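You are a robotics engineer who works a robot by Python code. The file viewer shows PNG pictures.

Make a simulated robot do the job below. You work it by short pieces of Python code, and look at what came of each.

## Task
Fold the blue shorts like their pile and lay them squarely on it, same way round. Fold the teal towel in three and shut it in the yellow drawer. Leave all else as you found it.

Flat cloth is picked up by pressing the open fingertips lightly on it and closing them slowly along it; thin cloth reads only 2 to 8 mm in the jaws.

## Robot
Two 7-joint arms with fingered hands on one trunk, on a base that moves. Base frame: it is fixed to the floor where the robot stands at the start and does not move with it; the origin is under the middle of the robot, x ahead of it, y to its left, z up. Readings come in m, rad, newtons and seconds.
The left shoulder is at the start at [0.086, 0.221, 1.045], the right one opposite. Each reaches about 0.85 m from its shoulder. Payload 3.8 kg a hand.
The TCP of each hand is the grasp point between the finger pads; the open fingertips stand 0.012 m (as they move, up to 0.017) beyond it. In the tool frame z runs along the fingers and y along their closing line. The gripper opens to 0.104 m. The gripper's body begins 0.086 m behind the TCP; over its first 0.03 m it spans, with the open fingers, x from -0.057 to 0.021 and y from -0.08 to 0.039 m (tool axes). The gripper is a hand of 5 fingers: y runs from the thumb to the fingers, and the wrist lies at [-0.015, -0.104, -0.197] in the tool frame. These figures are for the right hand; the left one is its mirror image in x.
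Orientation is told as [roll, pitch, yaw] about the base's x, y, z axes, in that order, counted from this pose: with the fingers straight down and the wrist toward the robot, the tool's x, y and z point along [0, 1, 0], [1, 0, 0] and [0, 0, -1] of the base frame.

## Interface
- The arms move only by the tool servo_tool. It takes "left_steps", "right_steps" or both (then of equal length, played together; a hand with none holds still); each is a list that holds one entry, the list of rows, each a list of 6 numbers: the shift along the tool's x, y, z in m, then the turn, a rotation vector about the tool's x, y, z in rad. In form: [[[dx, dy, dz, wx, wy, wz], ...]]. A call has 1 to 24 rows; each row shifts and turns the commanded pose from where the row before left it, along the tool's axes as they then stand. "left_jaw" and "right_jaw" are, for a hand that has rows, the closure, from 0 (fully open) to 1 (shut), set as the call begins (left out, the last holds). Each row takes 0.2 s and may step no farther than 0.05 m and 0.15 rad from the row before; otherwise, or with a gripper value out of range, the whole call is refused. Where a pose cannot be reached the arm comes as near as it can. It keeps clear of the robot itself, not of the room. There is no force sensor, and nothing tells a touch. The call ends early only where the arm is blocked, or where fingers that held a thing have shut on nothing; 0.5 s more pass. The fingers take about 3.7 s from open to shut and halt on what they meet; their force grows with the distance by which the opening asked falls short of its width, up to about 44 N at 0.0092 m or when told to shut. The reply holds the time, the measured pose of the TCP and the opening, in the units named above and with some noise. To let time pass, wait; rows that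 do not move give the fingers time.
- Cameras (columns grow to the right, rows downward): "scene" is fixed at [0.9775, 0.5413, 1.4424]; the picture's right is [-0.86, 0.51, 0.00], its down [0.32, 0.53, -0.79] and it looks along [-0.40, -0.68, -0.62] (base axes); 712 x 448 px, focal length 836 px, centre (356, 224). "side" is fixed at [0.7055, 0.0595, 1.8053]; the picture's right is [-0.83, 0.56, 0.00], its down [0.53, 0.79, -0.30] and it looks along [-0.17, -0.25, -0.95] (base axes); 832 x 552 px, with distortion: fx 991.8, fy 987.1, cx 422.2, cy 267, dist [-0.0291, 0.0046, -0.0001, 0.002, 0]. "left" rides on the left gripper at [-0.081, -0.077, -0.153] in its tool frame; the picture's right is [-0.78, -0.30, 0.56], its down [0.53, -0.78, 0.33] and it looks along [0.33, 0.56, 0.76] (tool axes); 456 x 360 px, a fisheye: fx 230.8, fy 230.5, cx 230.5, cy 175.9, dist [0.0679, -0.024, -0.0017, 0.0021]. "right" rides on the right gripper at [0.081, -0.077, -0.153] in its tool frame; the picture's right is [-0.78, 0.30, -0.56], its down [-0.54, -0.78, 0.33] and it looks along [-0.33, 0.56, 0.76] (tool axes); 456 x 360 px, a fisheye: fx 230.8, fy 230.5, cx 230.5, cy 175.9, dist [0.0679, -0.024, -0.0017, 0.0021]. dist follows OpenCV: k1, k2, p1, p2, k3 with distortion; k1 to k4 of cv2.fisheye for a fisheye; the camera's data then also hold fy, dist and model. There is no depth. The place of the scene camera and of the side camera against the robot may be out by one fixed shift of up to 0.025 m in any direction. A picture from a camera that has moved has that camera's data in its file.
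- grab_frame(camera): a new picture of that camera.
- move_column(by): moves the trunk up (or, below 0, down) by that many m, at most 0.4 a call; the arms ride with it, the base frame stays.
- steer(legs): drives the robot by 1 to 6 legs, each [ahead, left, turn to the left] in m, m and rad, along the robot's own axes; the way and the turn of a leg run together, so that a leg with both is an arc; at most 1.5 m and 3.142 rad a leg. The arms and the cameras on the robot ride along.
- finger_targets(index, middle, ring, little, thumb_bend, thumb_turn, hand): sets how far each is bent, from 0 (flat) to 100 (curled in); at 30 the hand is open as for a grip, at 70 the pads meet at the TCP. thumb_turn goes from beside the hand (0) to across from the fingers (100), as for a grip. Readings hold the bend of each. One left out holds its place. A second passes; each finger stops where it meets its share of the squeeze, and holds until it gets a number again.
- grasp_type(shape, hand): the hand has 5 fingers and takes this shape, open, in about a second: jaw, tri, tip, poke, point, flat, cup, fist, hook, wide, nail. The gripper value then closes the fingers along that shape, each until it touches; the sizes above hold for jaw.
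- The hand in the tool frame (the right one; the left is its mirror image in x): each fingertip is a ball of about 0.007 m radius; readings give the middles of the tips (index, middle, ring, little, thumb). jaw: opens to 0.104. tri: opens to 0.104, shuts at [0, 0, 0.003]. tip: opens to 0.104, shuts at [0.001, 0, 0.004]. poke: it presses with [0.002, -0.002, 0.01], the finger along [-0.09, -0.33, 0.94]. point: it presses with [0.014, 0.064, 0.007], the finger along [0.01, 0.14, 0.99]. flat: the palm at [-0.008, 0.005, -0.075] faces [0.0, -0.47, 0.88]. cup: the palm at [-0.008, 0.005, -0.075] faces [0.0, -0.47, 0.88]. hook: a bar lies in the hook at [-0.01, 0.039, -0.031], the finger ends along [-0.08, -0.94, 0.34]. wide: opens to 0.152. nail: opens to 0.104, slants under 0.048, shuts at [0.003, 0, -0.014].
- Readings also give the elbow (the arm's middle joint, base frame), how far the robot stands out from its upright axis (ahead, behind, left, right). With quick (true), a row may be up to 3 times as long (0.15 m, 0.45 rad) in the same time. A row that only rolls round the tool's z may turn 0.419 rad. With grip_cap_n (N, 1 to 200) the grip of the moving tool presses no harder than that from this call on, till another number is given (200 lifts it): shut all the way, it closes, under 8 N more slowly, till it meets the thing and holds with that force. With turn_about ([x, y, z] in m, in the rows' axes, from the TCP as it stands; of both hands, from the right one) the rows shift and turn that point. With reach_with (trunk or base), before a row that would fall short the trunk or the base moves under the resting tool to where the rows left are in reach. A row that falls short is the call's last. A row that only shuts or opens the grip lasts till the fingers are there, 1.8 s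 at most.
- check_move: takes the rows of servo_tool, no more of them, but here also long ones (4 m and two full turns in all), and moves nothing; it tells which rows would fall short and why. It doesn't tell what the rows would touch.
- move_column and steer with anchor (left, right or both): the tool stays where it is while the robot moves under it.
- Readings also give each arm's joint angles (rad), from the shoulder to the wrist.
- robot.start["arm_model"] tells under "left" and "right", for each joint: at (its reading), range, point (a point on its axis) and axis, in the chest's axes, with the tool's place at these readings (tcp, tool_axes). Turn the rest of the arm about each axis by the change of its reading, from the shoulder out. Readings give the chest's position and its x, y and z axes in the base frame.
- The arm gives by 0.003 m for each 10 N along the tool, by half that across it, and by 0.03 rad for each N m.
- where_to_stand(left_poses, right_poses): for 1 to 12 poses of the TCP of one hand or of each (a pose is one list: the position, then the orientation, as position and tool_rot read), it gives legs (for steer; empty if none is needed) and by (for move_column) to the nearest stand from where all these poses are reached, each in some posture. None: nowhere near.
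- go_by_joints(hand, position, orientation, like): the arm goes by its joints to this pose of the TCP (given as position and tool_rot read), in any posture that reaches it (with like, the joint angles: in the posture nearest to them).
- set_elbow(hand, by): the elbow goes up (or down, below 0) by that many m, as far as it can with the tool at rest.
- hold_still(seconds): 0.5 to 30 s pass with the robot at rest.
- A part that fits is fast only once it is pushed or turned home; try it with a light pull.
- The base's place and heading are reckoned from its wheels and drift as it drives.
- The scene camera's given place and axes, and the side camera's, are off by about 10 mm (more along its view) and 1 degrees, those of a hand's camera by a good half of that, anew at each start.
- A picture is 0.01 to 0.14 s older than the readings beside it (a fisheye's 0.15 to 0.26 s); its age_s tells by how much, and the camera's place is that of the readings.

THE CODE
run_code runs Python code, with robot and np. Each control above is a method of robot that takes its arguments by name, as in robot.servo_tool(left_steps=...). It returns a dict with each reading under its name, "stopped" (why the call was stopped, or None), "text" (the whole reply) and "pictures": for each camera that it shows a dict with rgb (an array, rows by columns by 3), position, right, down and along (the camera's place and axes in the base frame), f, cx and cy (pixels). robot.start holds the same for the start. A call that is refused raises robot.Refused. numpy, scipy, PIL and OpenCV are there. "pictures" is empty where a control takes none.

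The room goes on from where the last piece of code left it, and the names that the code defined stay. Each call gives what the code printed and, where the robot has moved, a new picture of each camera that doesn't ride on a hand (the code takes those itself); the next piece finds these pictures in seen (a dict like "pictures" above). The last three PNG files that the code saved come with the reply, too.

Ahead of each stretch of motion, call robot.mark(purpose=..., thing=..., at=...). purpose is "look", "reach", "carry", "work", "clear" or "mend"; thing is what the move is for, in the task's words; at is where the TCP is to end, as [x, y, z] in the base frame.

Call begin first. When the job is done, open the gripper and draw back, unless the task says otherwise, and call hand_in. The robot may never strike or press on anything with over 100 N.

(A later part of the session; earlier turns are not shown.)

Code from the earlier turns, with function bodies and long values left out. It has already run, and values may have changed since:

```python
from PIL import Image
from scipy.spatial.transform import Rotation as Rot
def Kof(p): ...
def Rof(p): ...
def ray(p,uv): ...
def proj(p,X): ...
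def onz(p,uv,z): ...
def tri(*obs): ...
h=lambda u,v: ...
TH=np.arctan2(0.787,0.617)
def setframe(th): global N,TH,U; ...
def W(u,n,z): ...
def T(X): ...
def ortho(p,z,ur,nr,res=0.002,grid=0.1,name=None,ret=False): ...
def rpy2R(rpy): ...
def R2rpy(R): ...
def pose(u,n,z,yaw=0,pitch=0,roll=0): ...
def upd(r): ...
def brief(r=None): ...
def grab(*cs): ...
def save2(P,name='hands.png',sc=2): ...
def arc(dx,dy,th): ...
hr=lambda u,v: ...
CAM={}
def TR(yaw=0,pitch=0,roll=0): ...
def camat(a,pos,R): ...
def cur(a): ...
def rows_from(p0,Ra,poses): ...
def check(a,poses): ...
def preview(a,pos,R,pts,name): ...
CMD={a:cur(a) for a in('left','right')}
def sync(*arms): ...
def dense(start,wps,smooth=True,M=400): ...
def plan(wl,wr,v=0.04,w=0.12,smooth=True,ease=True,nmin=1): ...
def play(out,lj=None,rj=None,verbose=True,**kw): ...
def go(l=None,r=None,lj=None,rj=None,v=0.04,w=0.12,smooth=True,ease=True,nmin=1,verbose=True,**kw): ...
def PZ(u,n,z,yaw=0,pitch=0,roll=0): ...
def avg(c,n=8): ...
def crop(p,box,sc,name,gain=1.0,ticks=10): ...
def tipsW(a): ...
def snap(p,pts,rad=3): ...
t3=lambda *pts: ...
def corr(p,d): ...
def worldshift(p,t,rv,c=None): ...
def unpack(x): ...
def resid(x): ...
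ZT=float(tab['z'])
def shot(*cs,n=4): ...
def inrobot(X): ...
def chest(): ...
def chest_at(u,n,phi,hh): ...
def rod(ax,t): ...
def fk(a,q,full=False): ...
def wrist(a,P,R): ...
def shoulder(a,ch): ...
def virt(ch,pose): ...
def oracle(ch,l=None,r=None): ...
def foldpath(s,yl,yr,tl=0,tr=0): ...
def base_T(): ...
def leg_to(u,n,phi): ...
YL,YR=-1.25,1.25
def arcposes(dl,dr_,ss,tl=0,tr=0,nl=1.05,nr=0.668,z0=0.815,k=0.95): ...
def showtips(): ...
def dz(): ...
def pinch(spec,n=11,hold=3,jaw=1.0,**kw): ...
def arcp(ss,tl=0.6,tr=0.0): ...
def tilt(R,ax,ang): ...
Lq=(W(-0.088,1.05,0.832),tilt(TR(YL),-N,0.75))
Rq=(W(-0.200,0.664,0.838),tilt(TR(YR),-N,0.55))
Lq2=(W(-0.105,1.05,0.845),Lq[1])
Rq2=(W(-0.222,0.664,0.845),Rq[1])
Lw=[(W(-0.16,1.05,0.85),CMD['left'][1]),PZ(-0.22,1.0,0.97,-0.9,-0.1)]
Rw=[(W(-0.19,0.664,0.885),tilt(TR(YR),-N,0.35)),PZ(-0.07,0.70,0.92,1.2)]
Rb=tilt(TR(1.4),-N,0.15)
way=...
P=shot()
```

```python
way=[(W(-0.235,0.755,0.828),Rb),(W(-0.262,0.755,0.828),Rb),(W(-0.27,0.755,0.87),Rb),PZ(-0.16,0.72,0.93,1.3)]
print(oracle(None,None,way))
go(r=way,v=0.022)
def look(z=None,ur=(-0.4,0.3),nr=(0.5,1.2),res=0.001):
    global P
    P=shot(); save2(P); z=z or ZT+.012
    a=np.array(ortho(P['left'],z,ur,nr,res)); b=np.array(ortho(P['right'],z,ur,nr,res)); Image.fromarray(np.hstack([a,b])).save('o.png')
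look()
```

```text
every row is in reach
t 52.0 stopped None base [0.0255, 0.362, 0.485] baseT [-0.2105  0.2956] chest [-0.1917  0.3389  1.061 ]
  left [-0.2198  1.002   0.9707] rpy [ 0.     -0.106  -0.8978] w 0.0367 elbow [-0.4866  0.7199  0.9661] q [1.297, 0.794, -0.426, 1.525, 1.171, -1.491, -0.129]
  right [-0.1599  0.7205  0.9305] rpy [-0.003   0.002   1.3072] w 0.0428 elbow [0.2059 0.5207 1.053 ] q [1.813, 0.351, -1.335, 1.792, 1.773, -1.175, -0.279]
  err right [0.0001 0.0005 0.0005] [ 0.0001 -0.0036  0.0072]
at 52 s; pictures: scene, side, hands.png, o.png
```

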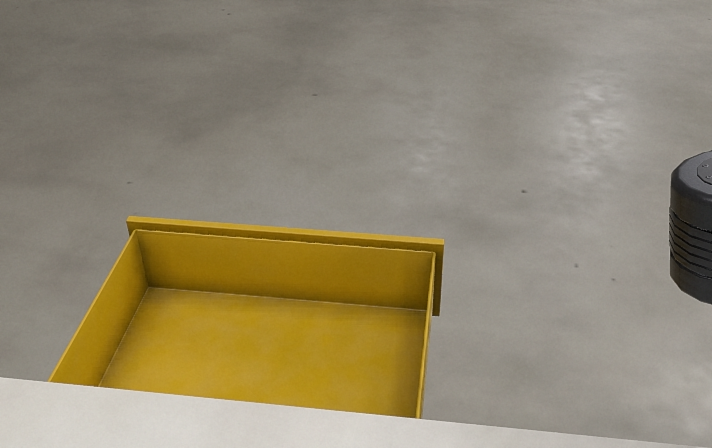

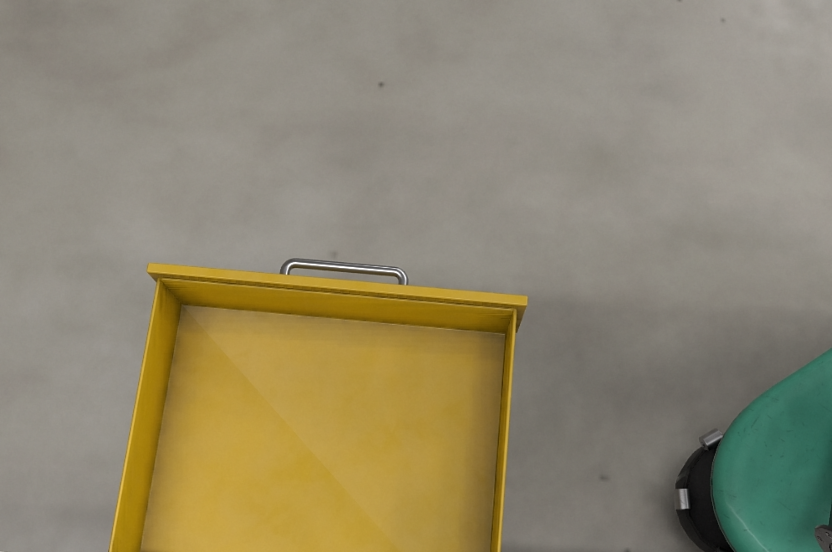

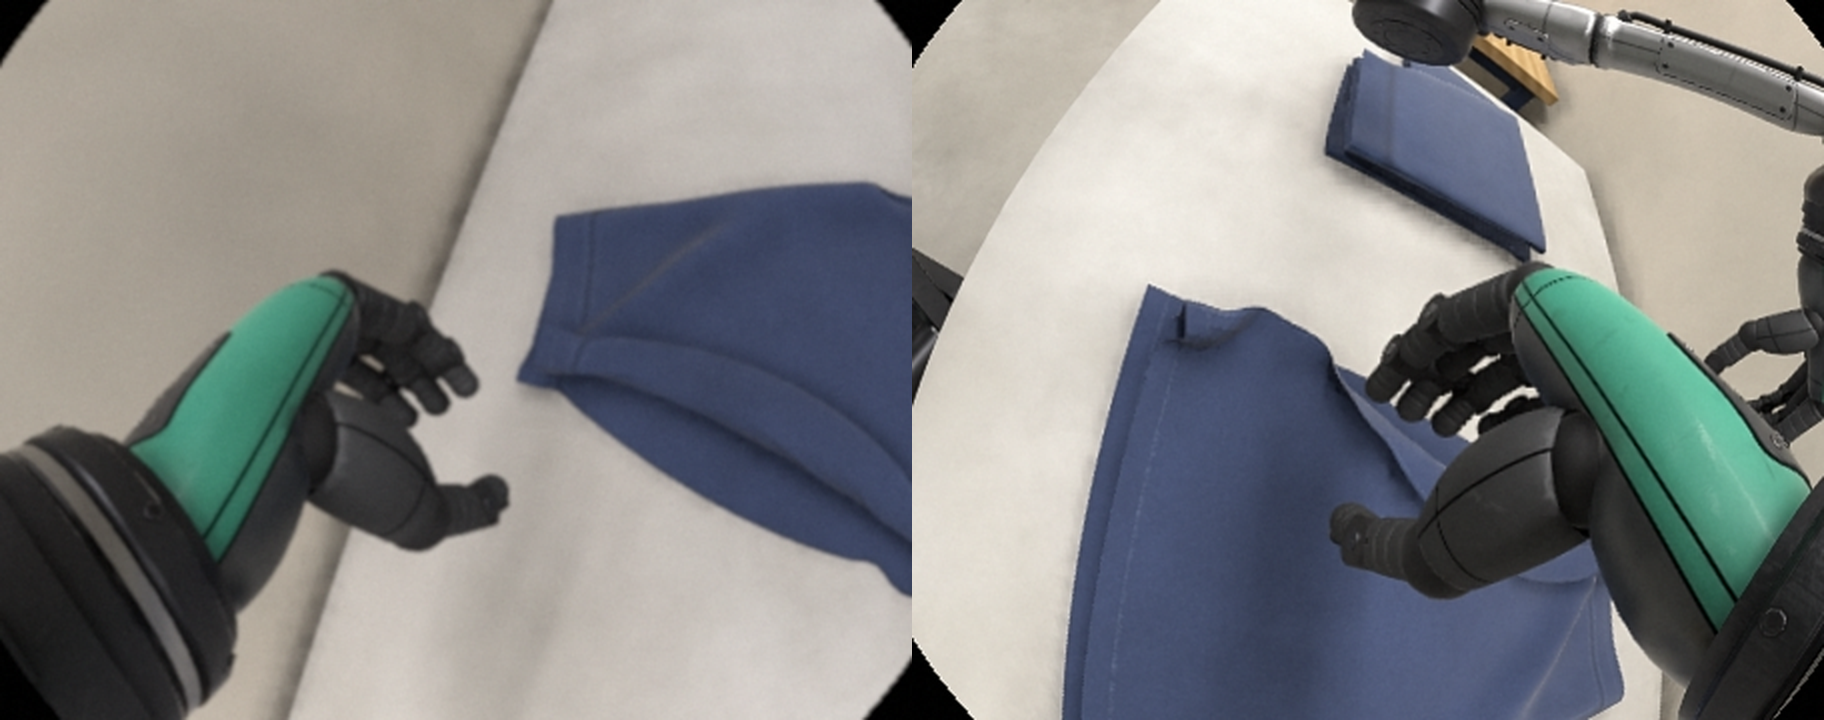

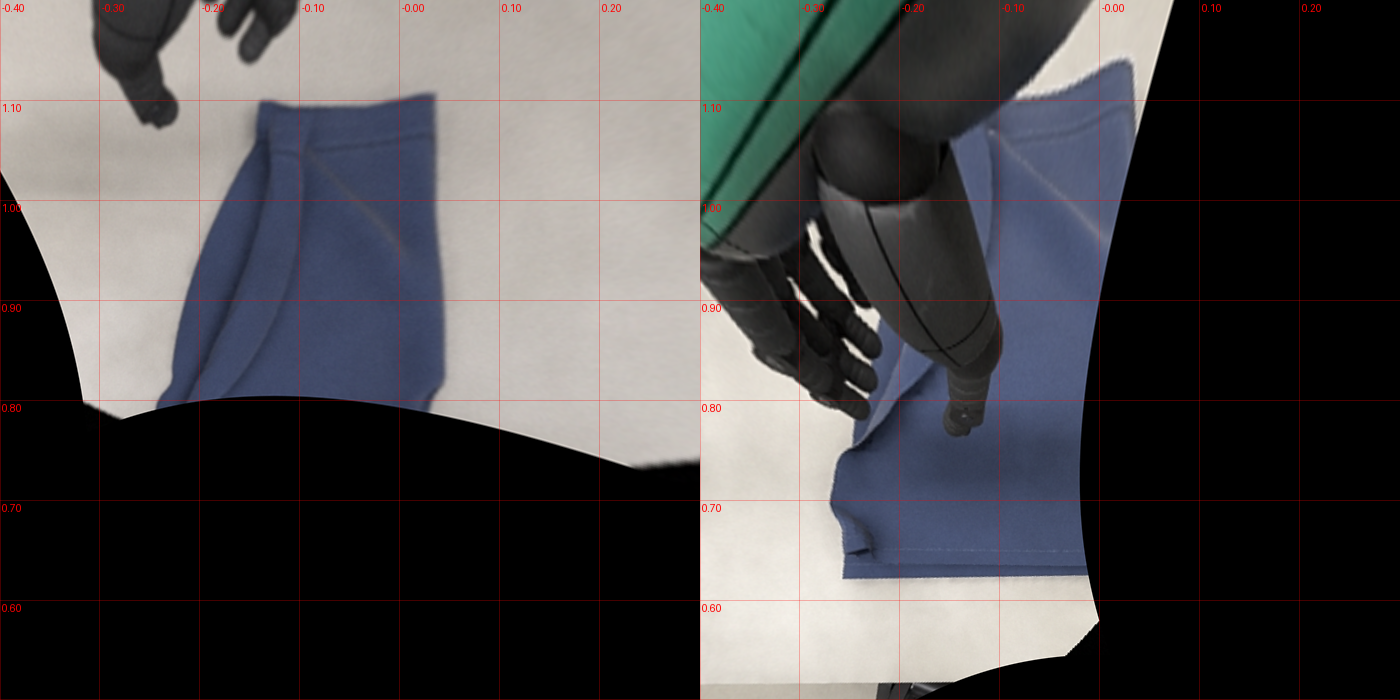

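```python
Rb=tilt(TR(1.55),-N,0.15)
wl=[PZ(-0.085,0.885,0.86,-0.35),PZ(-0.088,0.882,0.8255,-0.3),PZ(-0.14,0.897,0.8255,-0.3),PZ(-0.215,0.92,0.8245,-0.3),PZ(-0.255,0.932,0.8235,-0.3),PZ(-0.27,0.935,0.88,-0.3)]
wr=[(W(-0.155,0.655,0.86),Rb),(W(-0.16,0.648,0.8295),Rb),(W(-0.19,0.646,0.8295),Rb),(W(-0.24,0.642,0.828),Rb),(W(-0.272,0.640,0.827),Rb),(W(-0.272,0.645,0.87),Rb)]
wl.append(PZ(-0.27,0.93,0.97,-0.7,-0.05)); wr.append(PZ(-0.08,0.70,0.94,1.2))
print(oracle(None,wl,wr))
```

```text
every row is in reach
at 52 s; pictures: scene, side
```

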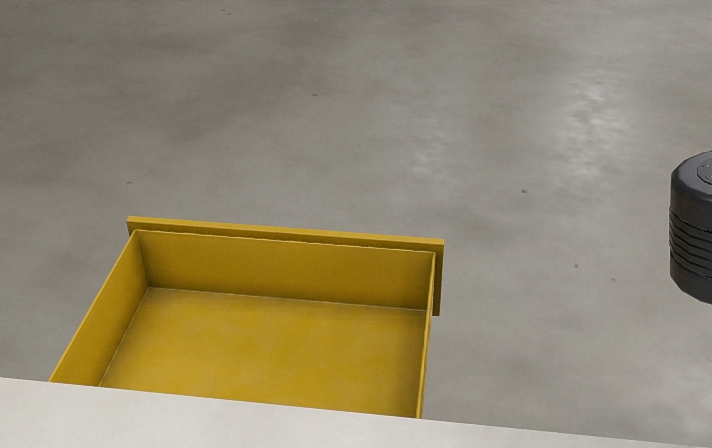

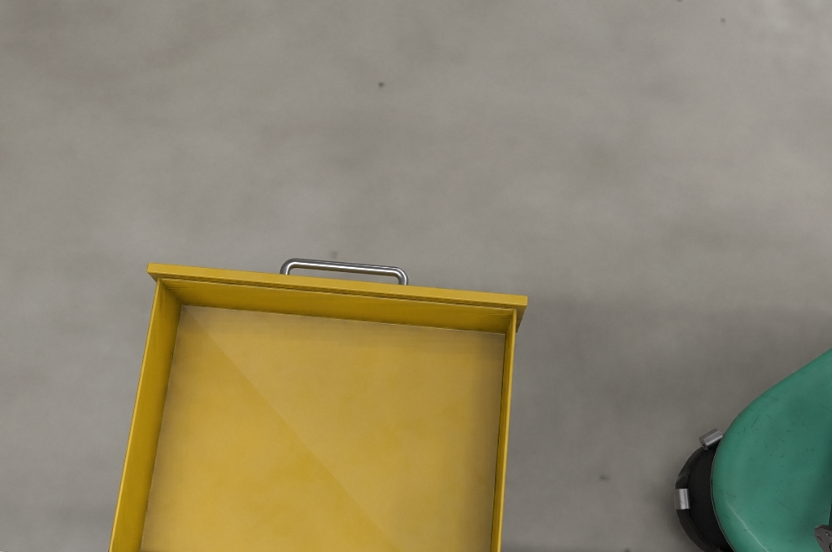

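```python
robot.mark(purpose='mend',thing='blue shorts',at=list(wr[4][0]))
go(r=wr[:6],v=0.022)
robot.mark(purpose='mend',thing='blue shorts',at=list(wl[4][0]))
go(l=[PZ(-0.13,0.92,0.92,-0.5,-0.03),wl[0]],r=[PZ(-0.05,0.66,0.93,1.25),PZ(0.14,0.72,0.94,0.7)],lj=0.25)
go(l=wl[1:],v=0.022)
look()
```

```text
t 55.2 stopped None base [0.0255, 0.362, 0.485] baseT [-0.2105  0.2956] chest [-0.1916  0.3384  1.0612]
  left [-0.2196  1.0017  0.9711] rpy [ 0.002  -0.106  -0.8978] w 0.0367 elbow [-0.4866  0.7199  0.9661] q [1.297, 0.794, -0.426, 1.525, 1.171, -1.489, -0.129]
  right [-0.2706  0.6445  0.8705] rpy [0.     0.15   1.5572] w 0.0428 elbow [0.1173 0.5669 1.0441] q [1.796, 0.01, -1.461, 1.792, 1.651, -1.199, -0.192]
  err right [ 0.0014 -0.0005  0.0005] [-0.0024  0.002   0.007 ]
t 58.3 stopped None base [0.0255, 0.362, 0.485] baseT [-0.2105  0.2956] chest [-0.1913  0.3386  1.0605]
  left [-0.0837  0.8869  0.8607] rpy [ 0.     -0.003  -0.3528] w 0.079 elbow [-0.417   0.7138  0.908 ] q [1.173, 0.543, -0.768, 1.885, 0.553, -1.695, 0.855]
  right [0.1409 0.7221 0.9406] rpy [-0.001   0.002   0.7072] w 0.0428 elbow [0.3132 0.3511 1.0432] q [1.726, 1.044, -1.19, 1.85, 1.791, -1.248, -0.314]
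  err left [0.0013 0.0019 0.0007] [ 0.0015 -0.0026 -0.0028]
  err right [0.0009 0.0021 0.0006] [-0.002  -0.001   0.0072]
t 62.3 stopped None base [0.0255, 0.362, 0.485] baseT [-0.2105  0.2956] chest [-0.1912  0.3388  1.0599]
  left [-0.2692  0.9309  0.9705] rpy [ 0.001  -0.049  -0.6968] w 0.079 elbow [-0.5594  0.6793  0.973 ] q [1.119, 1.07, -0.346, 1.904, 1.229, -1.527, 0.227]
  right [0.1405 0.722  0.9405] rpy [-0.001   0.002   0.7082] w 0.0428 elbow [0.3138 0.3517 1.0428] q [1.728, 1.044, -1.19, 1.852, 1.792, -1.248, -0.312]
  err left [0.0008 0.0009 0.0005] [0.0008 0.0012 0.0033]
at 62 s; pictures: scene, side, hands.png, o.png
```

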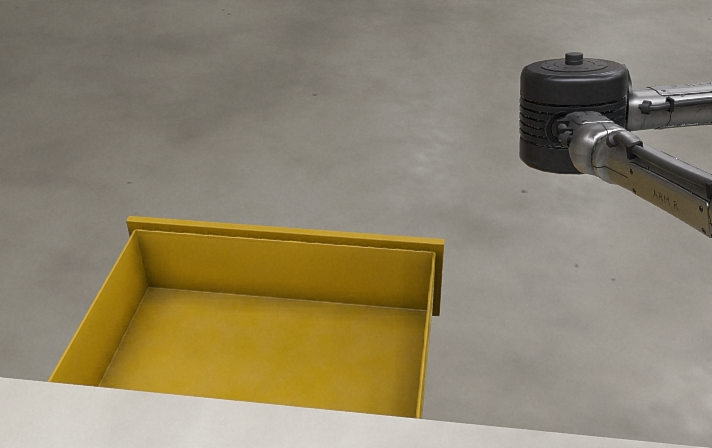

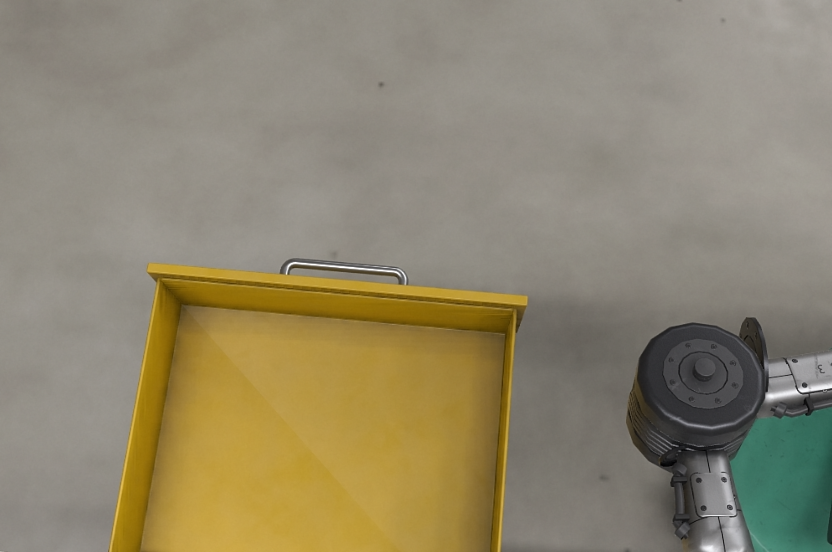

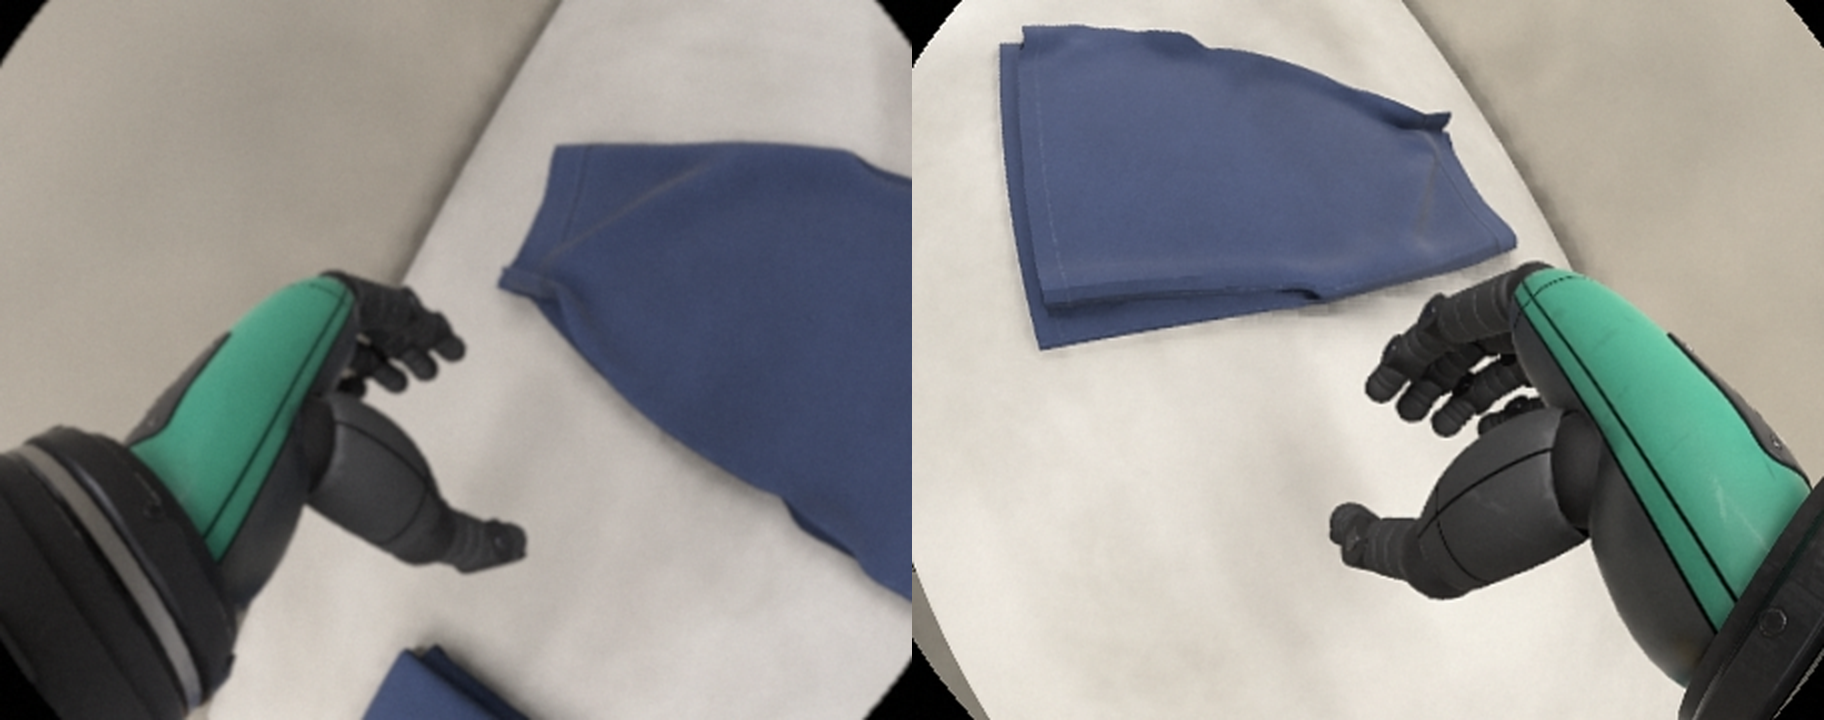

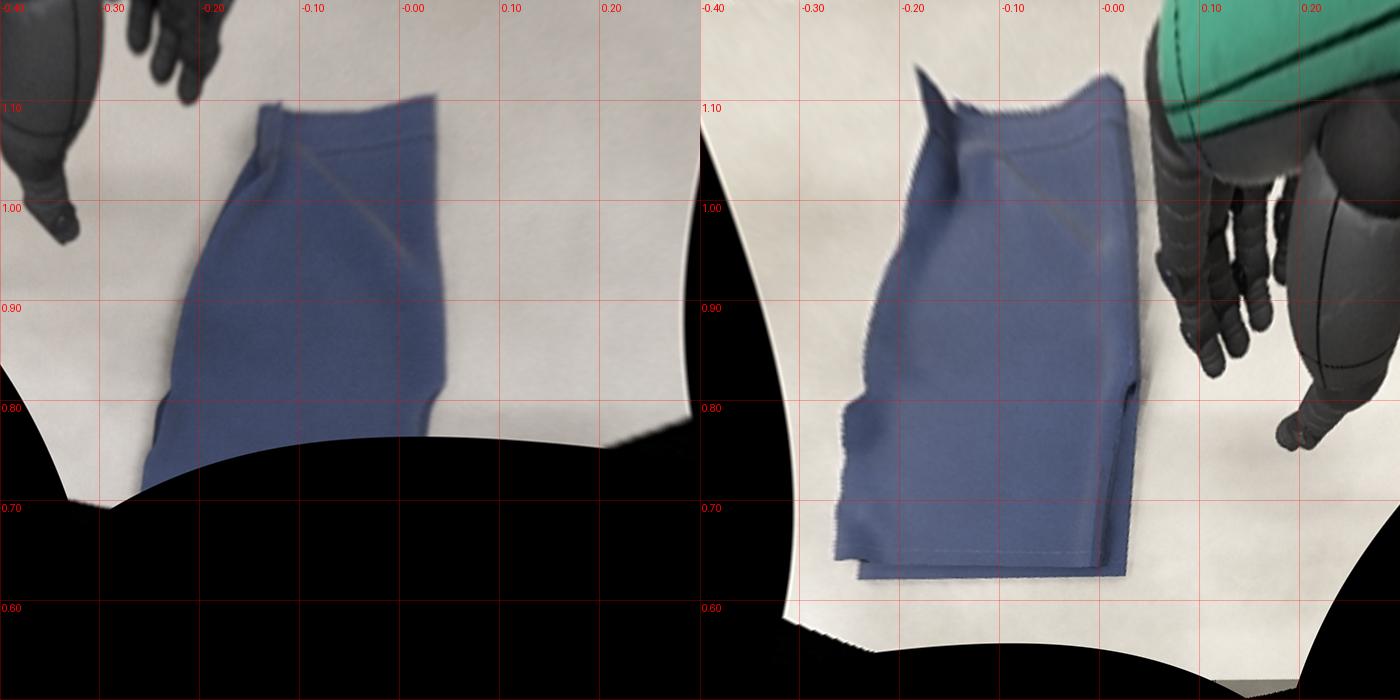

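```python
TIP42={'left':np.array([[-0.0065,0.0368,0.0035],[0.0113,0.0364,0.0042],[0.0273,0.0387,0.0001],[0.0417,0.0398,-0.0125],[-0.0014,-0.0381,0.003]])}
TIP42['right']=TIP42['left']*[-1,1,1]
RL0=TR(-0.25,0.1,-0.22); RR0=TR(0.25,0.1,0.22)
print(T(TIP42['left']@RL0.T),T(TIP42['right']@RR0.T),T(RL0@CAM['left'][0]),T(RR0@CAM['right'][0]))
ch=chest_at(-0.05,0.335,0,1.06)
gl=(W(-0.112,1.083,0.82),RL0); gr=(W(0.010,1.083,0.82),RR0)
print([np.linalg.norm(wrist(a,*g)-shoulder(a,ch)) for a,g in(('left',gl),('right',gr))])
def cross(s,te=-0.9,d=0.238,nf=0.818,z0=0.822,z1=0.84):
    a=np.pi*s; k=1-0.10*np.sin(2*a)**2-0.04*np.sin(a); out=[]
    for u,R in((-0.118,RL0),(0.016,RR0)):
        out.append((W(u,nf+k*d*np.cos(a),z0+(z1-z0)*s+k*d*np.sin(a)),tilt(R,U,-te*s)))
    return out
print(R2rpy(cross(1)[0][1])-[0,0,TH],T(cross(1)[0][1][:,2]))
ss=[0.1,0.25,0.4,0.5]; print(oracle(ch,[gl]+[cross(s)[0] for s in ss],[gr]+[cross(s)[1] for s in ss]))
for st in [(-0.1,0.04,0,1.06),(-0.1,0.06,0,1.12),(-0.1,0.1,0,1.2)]:
    ch2=chest_at(*st); ss=[0.5,0.65,0.8,1.0]; print(st,[np.round([np.linalg.norm(wrist(a,*cross(s)[i])-shoulder(a,ch2)) for s in ss],3) for i,a in enumerate(('left','right'))]); print(oracle(ch2,[cross(s)[0] for s in ss],[cross(s)[1] for s in ss]))
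```

```text
[[ 0.0159  0.0335 -0.0057]
 [-0.001   0.037  -0.0102]
 [-0.0164  0.0433 -0.0099]
 [-0.0322  0.0494 -0.0009]
 [-0.0075 -0.0375  0.0012]] [[-0.0159  0.0335 -0.0057]
 [ 0.001   0.037  -0.0102]
 [ 0.0164  0.0433 -0.0099]
 [ 0.0322  0.0494 -0.0009]
 [ 0.0075 -0.0375  0.0012]] [ 0.03   -0.0698  0.1733] [-0.0278 -0.0701  0.1735]
[np.float64(0.6041606699046169), np.float64(0.6044361232656764)]
[ 0.0522 -0.7658 -0.3485] [ 0.1873  0.6684 -0.7198]
every row is in reach
(-0.1, 0.04, 0, 1.06) [array([0.585, 0.462, 0.366, 0.321]), array([0.571, 0.445, 0.345, 0.296])]
every row is in reach
(-0.1, 0.06, 0, 1.12) [array([0.57 , 0.452, 0.368, 0.352]), array([0.557, 0.435, 0.347, 0.33 ])]
every row is in reach
(-0.1, 0.1, 0, 1.2) [array([0.549, 0.439, 0.376, 0.398]), array([0.535, 0.422, 0.355, 0.378])]
every row is in reach
at 62 s; pictures: scene, side
```

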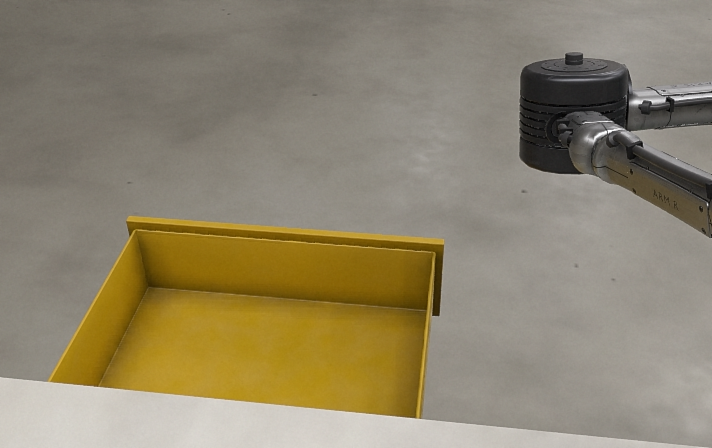

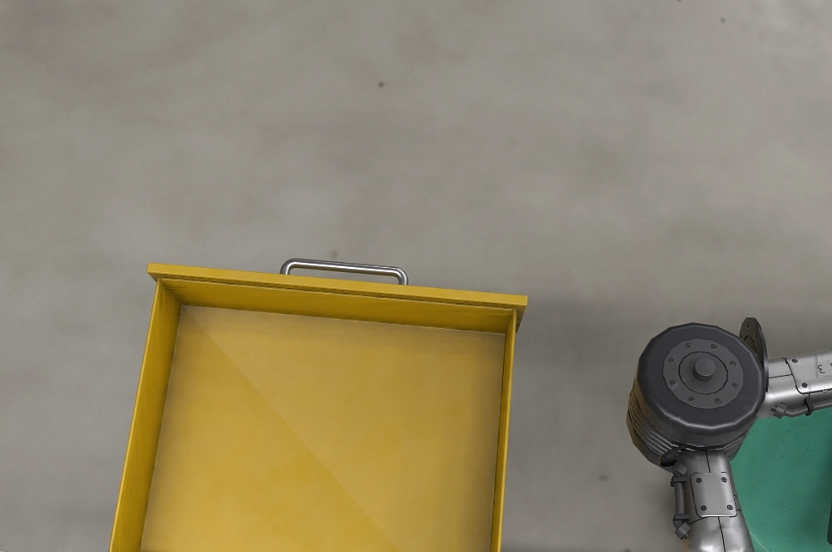

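```python
robot.mark(purpose='reach',thing='blue shorts',at=list(W(0.01,1.083,0.82)))
r=upd(robot.steer(legs=[leg_to(-0.05,0.345,0)])); brief(); sync()
wl=[(W(-0.112,1.075,0.872),RL0)]; wr=[(W(0.02,1.075,0.872),RR0)]
print(oracle(None,wl,wr))
go(l=wl,r=wr,lj=0.42,rj=0.42); showtips()
look(ur=(-0.25,0.15),nr=(0.85,1.2),res=0.0006)
```

```text
t 64.3 stopped None base [0.1832, 0.2968, 0.879] baseT [-0.0473  0.3456] chest [-0.0455  0.3914  1.0597]
  left [-0.3467  0.9071  0.9704] rpy [ 0.002  -0.049  -0.2988] w 0.079 elbow [-0.5176  0.5623  0.973 ] q [1.117, 1.07, -0.346, 1.906, 1.229, -1.527, 0.229]
  right [0.1125 0.8731 0.9398] rpy [-0.002   0.002   1.1042] w 0.0428 elbow [0.4146 0.5978 1.043 ] q [1.728, 1.044, -1.19, 1.848, 1.792, -1.25, -0.314]
every row is in reach
t 66.6 stopped None base [0.1832, 0.2967, 0.881] baseT [-0.0472  0.3455] chest [-0.0461  0.3911  1.0589]
  left [-0.1121  1.074   0.8724] rpy [-0.218   0.099  -0.2548] w 0.0608 elbow [-0.3063  0.7132  0.9789] q [1.515, 0.208, -0.742, 0.927, 0.895, -1.342, 0.281]
  right [0.0191 1.0743 0.873 ] rpy [0.22   0.098  0.2492] w 0.0582 elbow [0.2443 0.7132 1.038 ] q [1.775, 0.333, -1.356, 0.913, 1.414, -1.105, 0.393]
  err left [-0.0001 -0.001   0.0004] [ 0.0022  0.0004 -0.005 ]
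  err right [-0.0009 -0.0007  0.001 ] [ 0.0018 -0.0009 -0.0008]
left [47.0, 47.0, 47.0, 47.0, 47.0, 100.0] 
 [[-0.0959, 1.1078, 0.8656], [-0.1131, 1.1118, 0.863], [-0.1289, 1.1171, 0.8618], [-0.1454, 1.1233, 0.8707], [-0.1209, 1.0371, 0.8736]]
right [47.0, 47.0, 47.0, 46.0, 49.0, 100.0] 
 [[0.0038, 1.1086, 0.8677], [0.0191, 1.1114, 0.8634], [0.0369, 1.1167, 0.8638], [0.0525, 1.1251, 0.871], [0.0278, 1.0376, 0.8726]]
at 67 s; pictures: scene, side, hands.png, o.png
```

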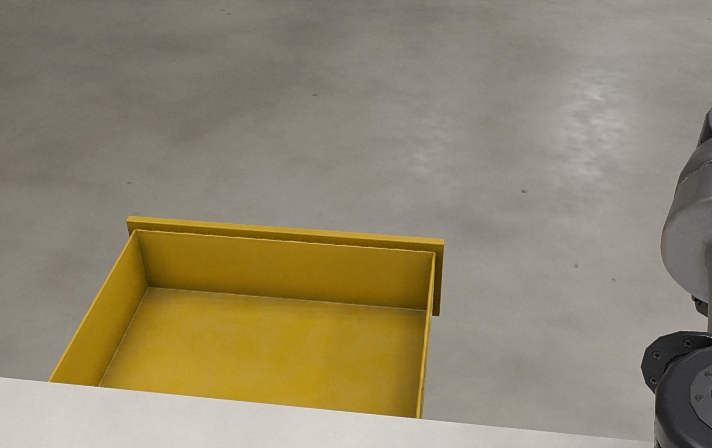

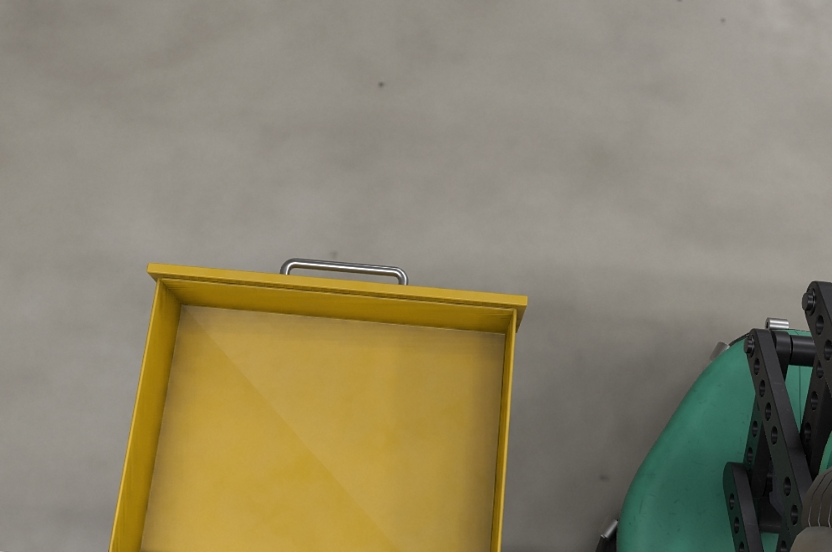

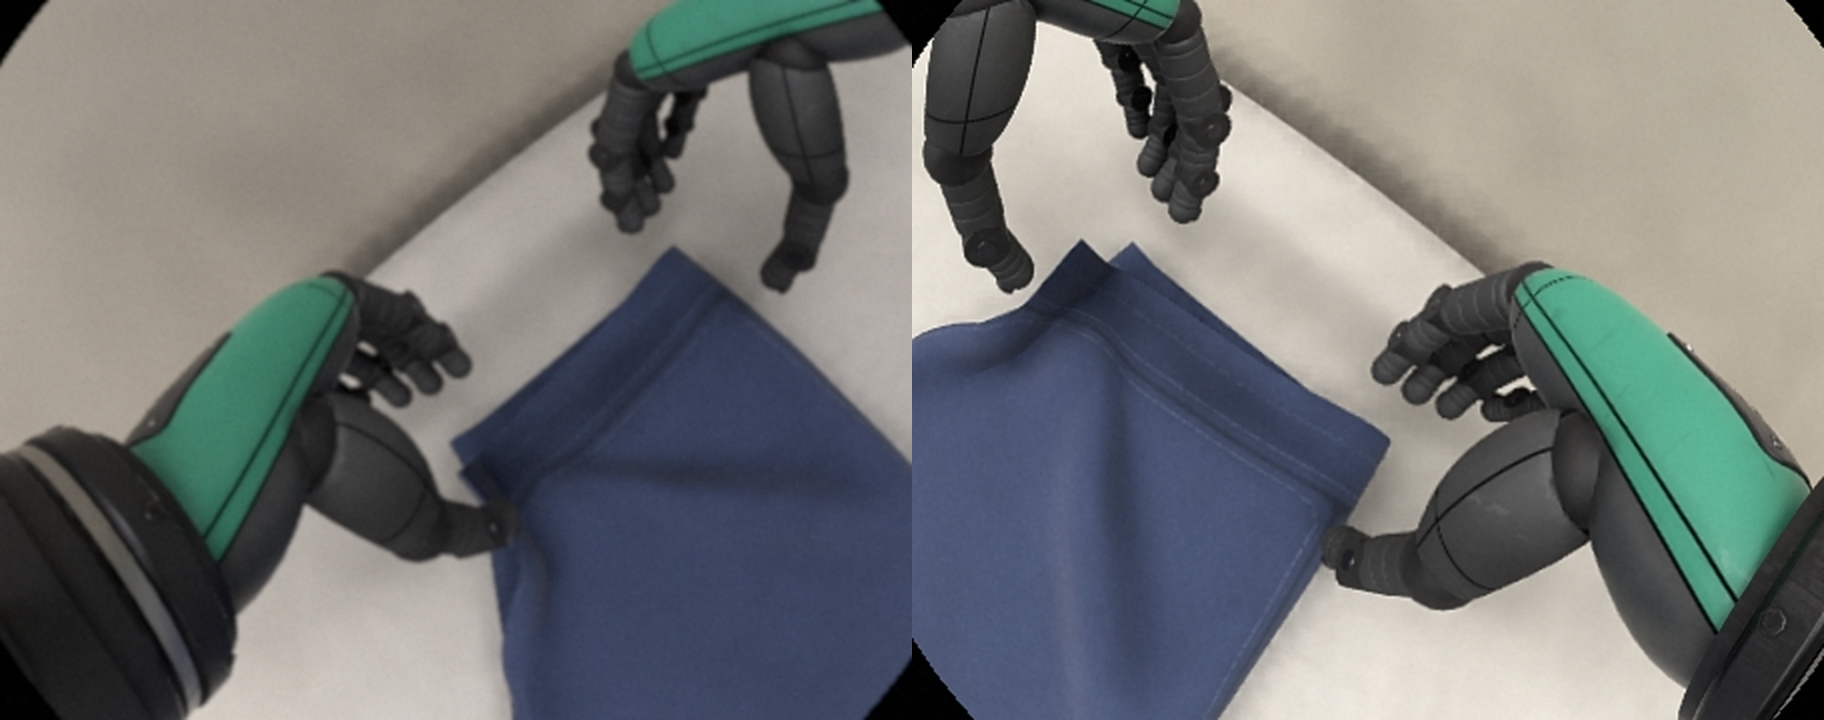

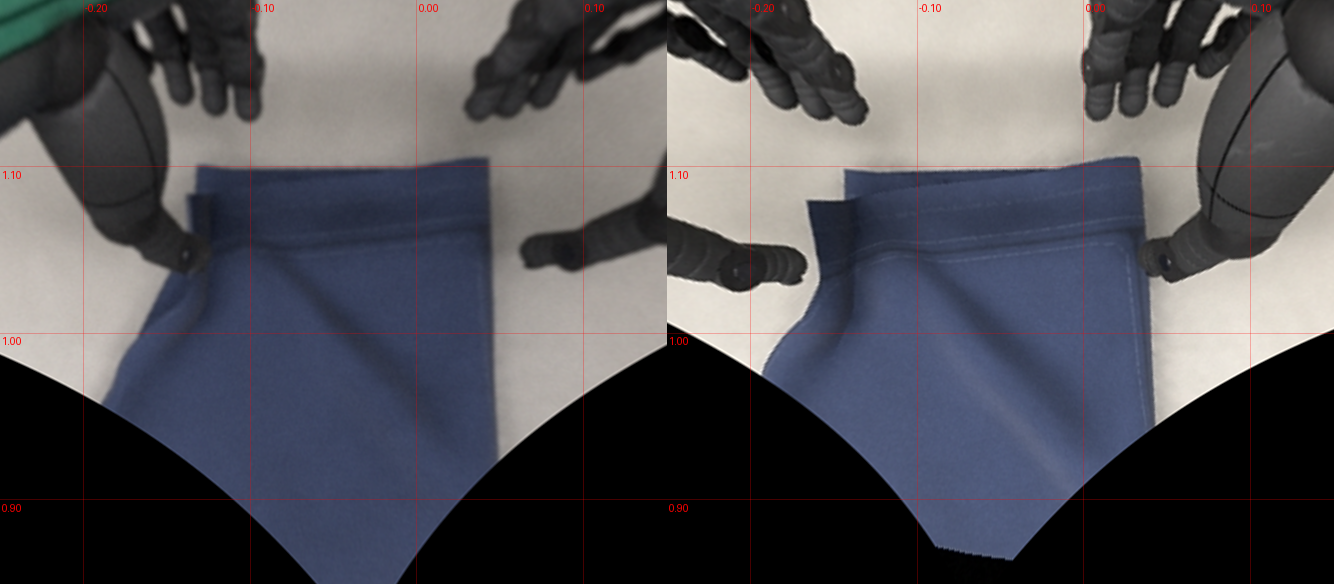

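```python
go(l=[(W(-0.102,1.075,0.842),RL0),(W(-0.110,1.075,0.817),RL0)],r=[(W(0.011,1.080,0.842),RR0),(W(0.008,1.081,0.817),RR0)],v=0.014); showtips()
P=shot(); save2(P)
```

```text
t 68.2 stopped None base [0.1832, 0.2967, 0.879] baseT [-0.0472  0.3455] chest [-0.0461  0.3896  1.0606]
  left [-0.1097  1.0746  0.8181] rpy [-0.22    0.098  -0.2548] w 0.0608 elbow [-0.3048  0.7049  0.956 ] q [1.426, 0.202, -0.754, 0.908, 0.869, -1.241, 0.26]
  right [0.0081 1.0819 0.8228] rpy [0.218  0.086  0.2472] w 0.0585 elbow [0.2276 0.7145 1.0188] q [1.705, 0.276, -1.4, 0.829, 1.405, -0.995, 0.367]
  err left [ 0.0003 -0.0004  0.0011] [ 0.0012 -0.0016 -0.0048]
  err right [0.0001 0.0009 0.0058] [ 0.0118 -0.0078 -0.0026]
left [47.0, 47.0, 47.0, 47.0, 47.0, 100.0] 
 [[-0.0935, 1.1083, 0.8114], [-0.1107, 1.1124, 0.8087], [-0.1265, 1.1176, 0.8075], [-0.143, 1.1239, 0.8164], [-0.1185, 1.0376, 0.8192]]
right [47.0, 48.0, 48.0, 46.0, 48.0, 100.0] 
 [[-0.0071, 1.1163, 0.8179], [0.0089, 1.1197, 0.8142], [0.026, 1.1243, 0.8141], [0.0417, 1.1326, 0.8214], [0.0168, 1.0452, 0.822]]
at 68 s; pictures: scene, side, hands.png
```

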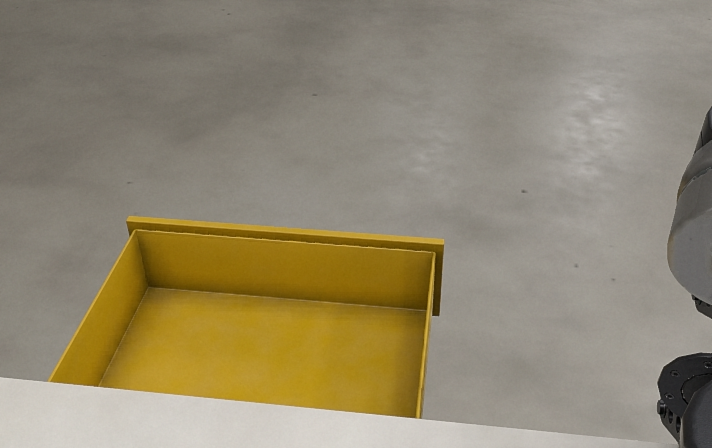

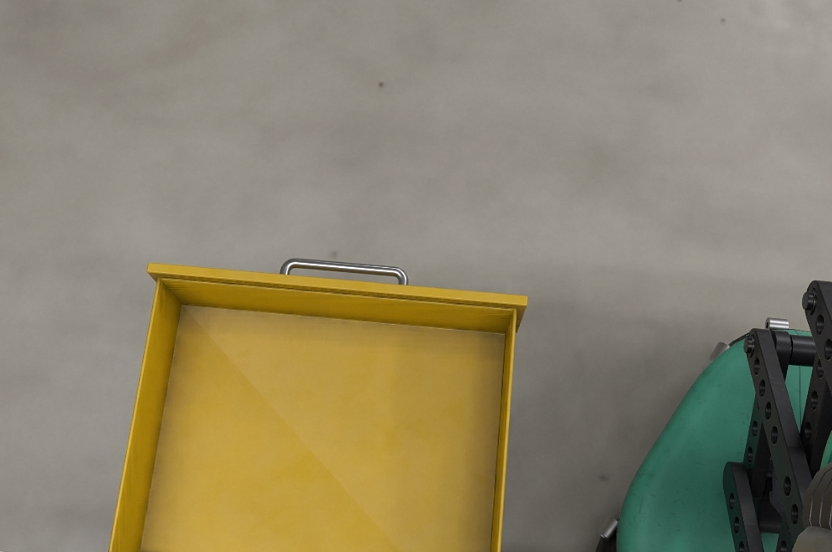

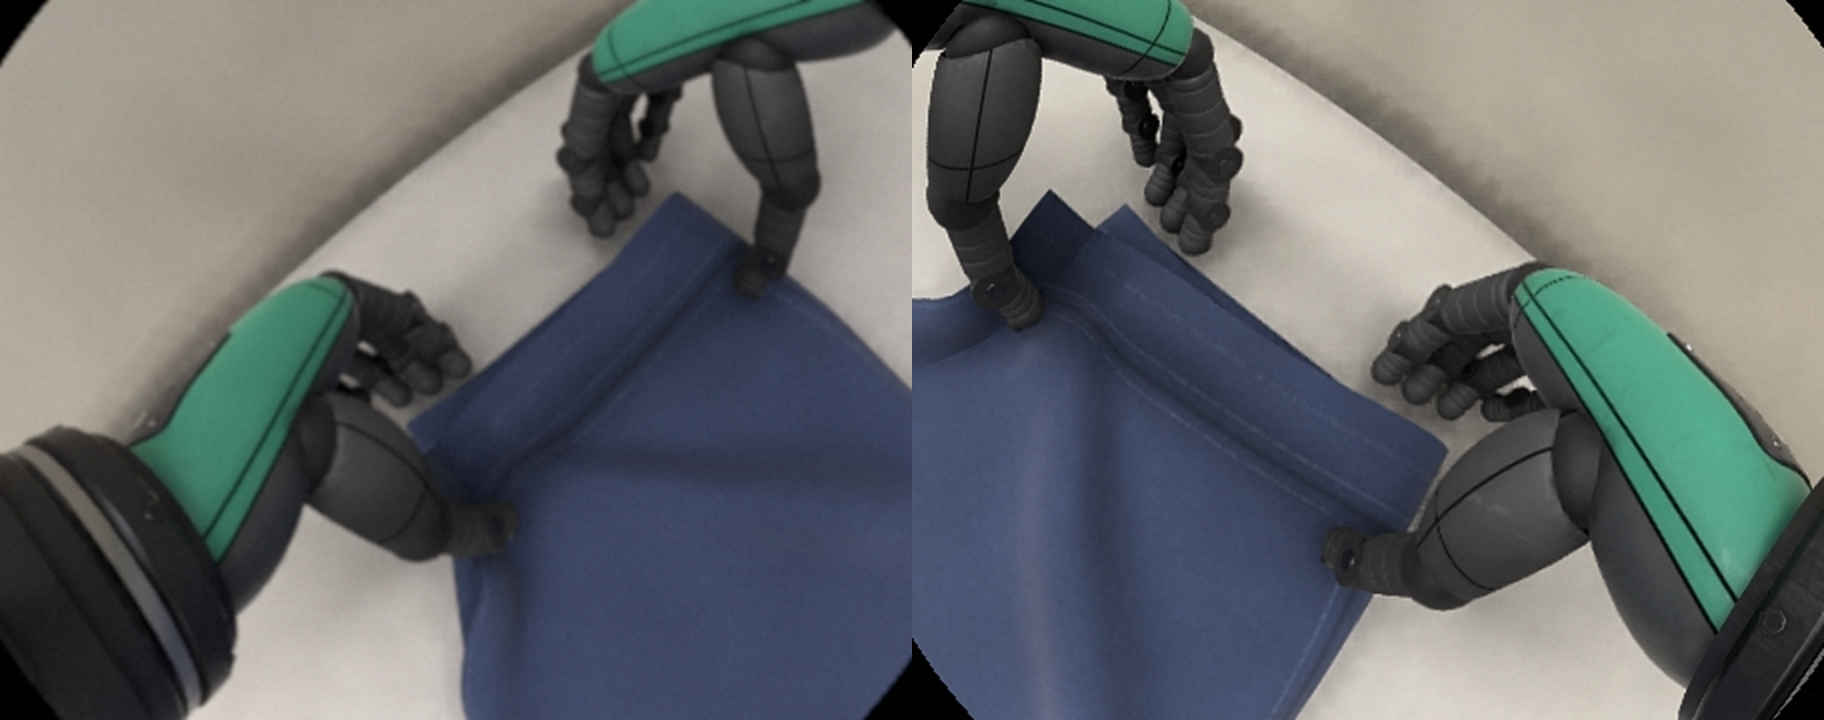

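```python
go(l=[(W(-0.110,1.075,0.8125),RL0)],r=[(W(0.008,1.081,0.8175),RR0)],v=0.005); showtips()
r=pinch({'left':(-0.022,0.8118),'right':(-0.022,0.817)}); showtips()
P=shot(); save2(P)
```

```text
t 69.1 stopped None base [0.1832, 0.2967, 0.881] baseT [-0.0472  0.3455] chest [-0.0461  0.3891  1.0605]
  left [-0.1098  1.0741  0.8173] rpy [-0.218   0.089  -0.2568] w 0.0608 elbow [-0.3065  0.7039  0.9531] q [1.417, 0.208, -0.754, 0.92, 0.866, -1.236, 0.262]
  right [0.0076 1.0814 0.8231] rpy [0.218  0.084  0.2452] w 0.0594 elbow [0.2282 0.7153 1.0189] q [1.707, 0.278, -1.401, 0.834, 1.403, -0.993, 0.372]
  err left [ 0.0002 -0.0009  0.0048] [ 0.0081 -0.0077 -0.007 ]
  err right [-0.0004  0.0004  0.0056] [ 0.0136 -0.0086 -0.0046]
left [47.0, 47.0, 47.0, 47.0, 47.0, 100.0] 
 [[-0.0936, 1.1078, 0.8109], [-0.1107, 1.112, 0.8082], [-0.1265, 1.1173, 0.8071], [-0.143, 1.1235, 0.816], [-0.1187, 1.0372, 0.8181]]
right [47.0, 47.0, 47.0, 46.0, 48.0, 100.0] 
 [[-0.0075, 1.1159, 0.8183], [0.0089, 1.1197, 0.8143], [0.0256, 1.1239, 0.8144], [0.0412, 1.1321, 0.8218], [0.0162, 1.0447, 0.8222]]
t 72.4 stopped None base [0.1832, 0.2967, 0.881] baseT [-0.0472  0.3455] chest [-0.0464  0.3895  1.0604]
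  left [-0.1147  1.0529  0.8158] rpy [-0.222   0.096  -0.2568] w 0.0 elbow [-0.3254  0.6944  0.9369] q [1.351, 0.276, -0.747, 1.087, 0.86, -1.285, 0.325]
  right [0.0097 1.0584 0.8217] rpy [0.223  0.096  0.2522] w 0.0 elbow [0.2568 0.7078 1.0159] q [1.693, 0.375, -1.408, 1.019, 1.37, -1.012, 0.468]
  err left [ 0.0008 -0.0009  0.004 ] [ 0.0007 -0.0044 -0.0066]
  err right [-0.0037 -0.0014  0.0047] [0.0049 0.001  0.0019]
left [67.0, 71.0, 72.0, 72.0, 70.0, 100.0] 
 [[-0.1057, 1.0553, 0.8119], [-0.1241, 1.0595, 0.8096], [-0.1403, 1.059, 0.81], [-0.1568, 1.0667, 0.8174], [-0.1148, 1.048, 0.8134]]
right [67.0, 70.0, 72.0, 72.0, 74.0, 100.0] 
 [[-0.0001, 1.0632, 0.8174], [0.0167, 1.067, 0.8144], [0.0356, 1.0647, 0.8155], [0.0523, 1.0717, 0.8245], [0.0082, 1.0559, 0.8215]]
at 73 s; pictures: scene, side, hands.png
```

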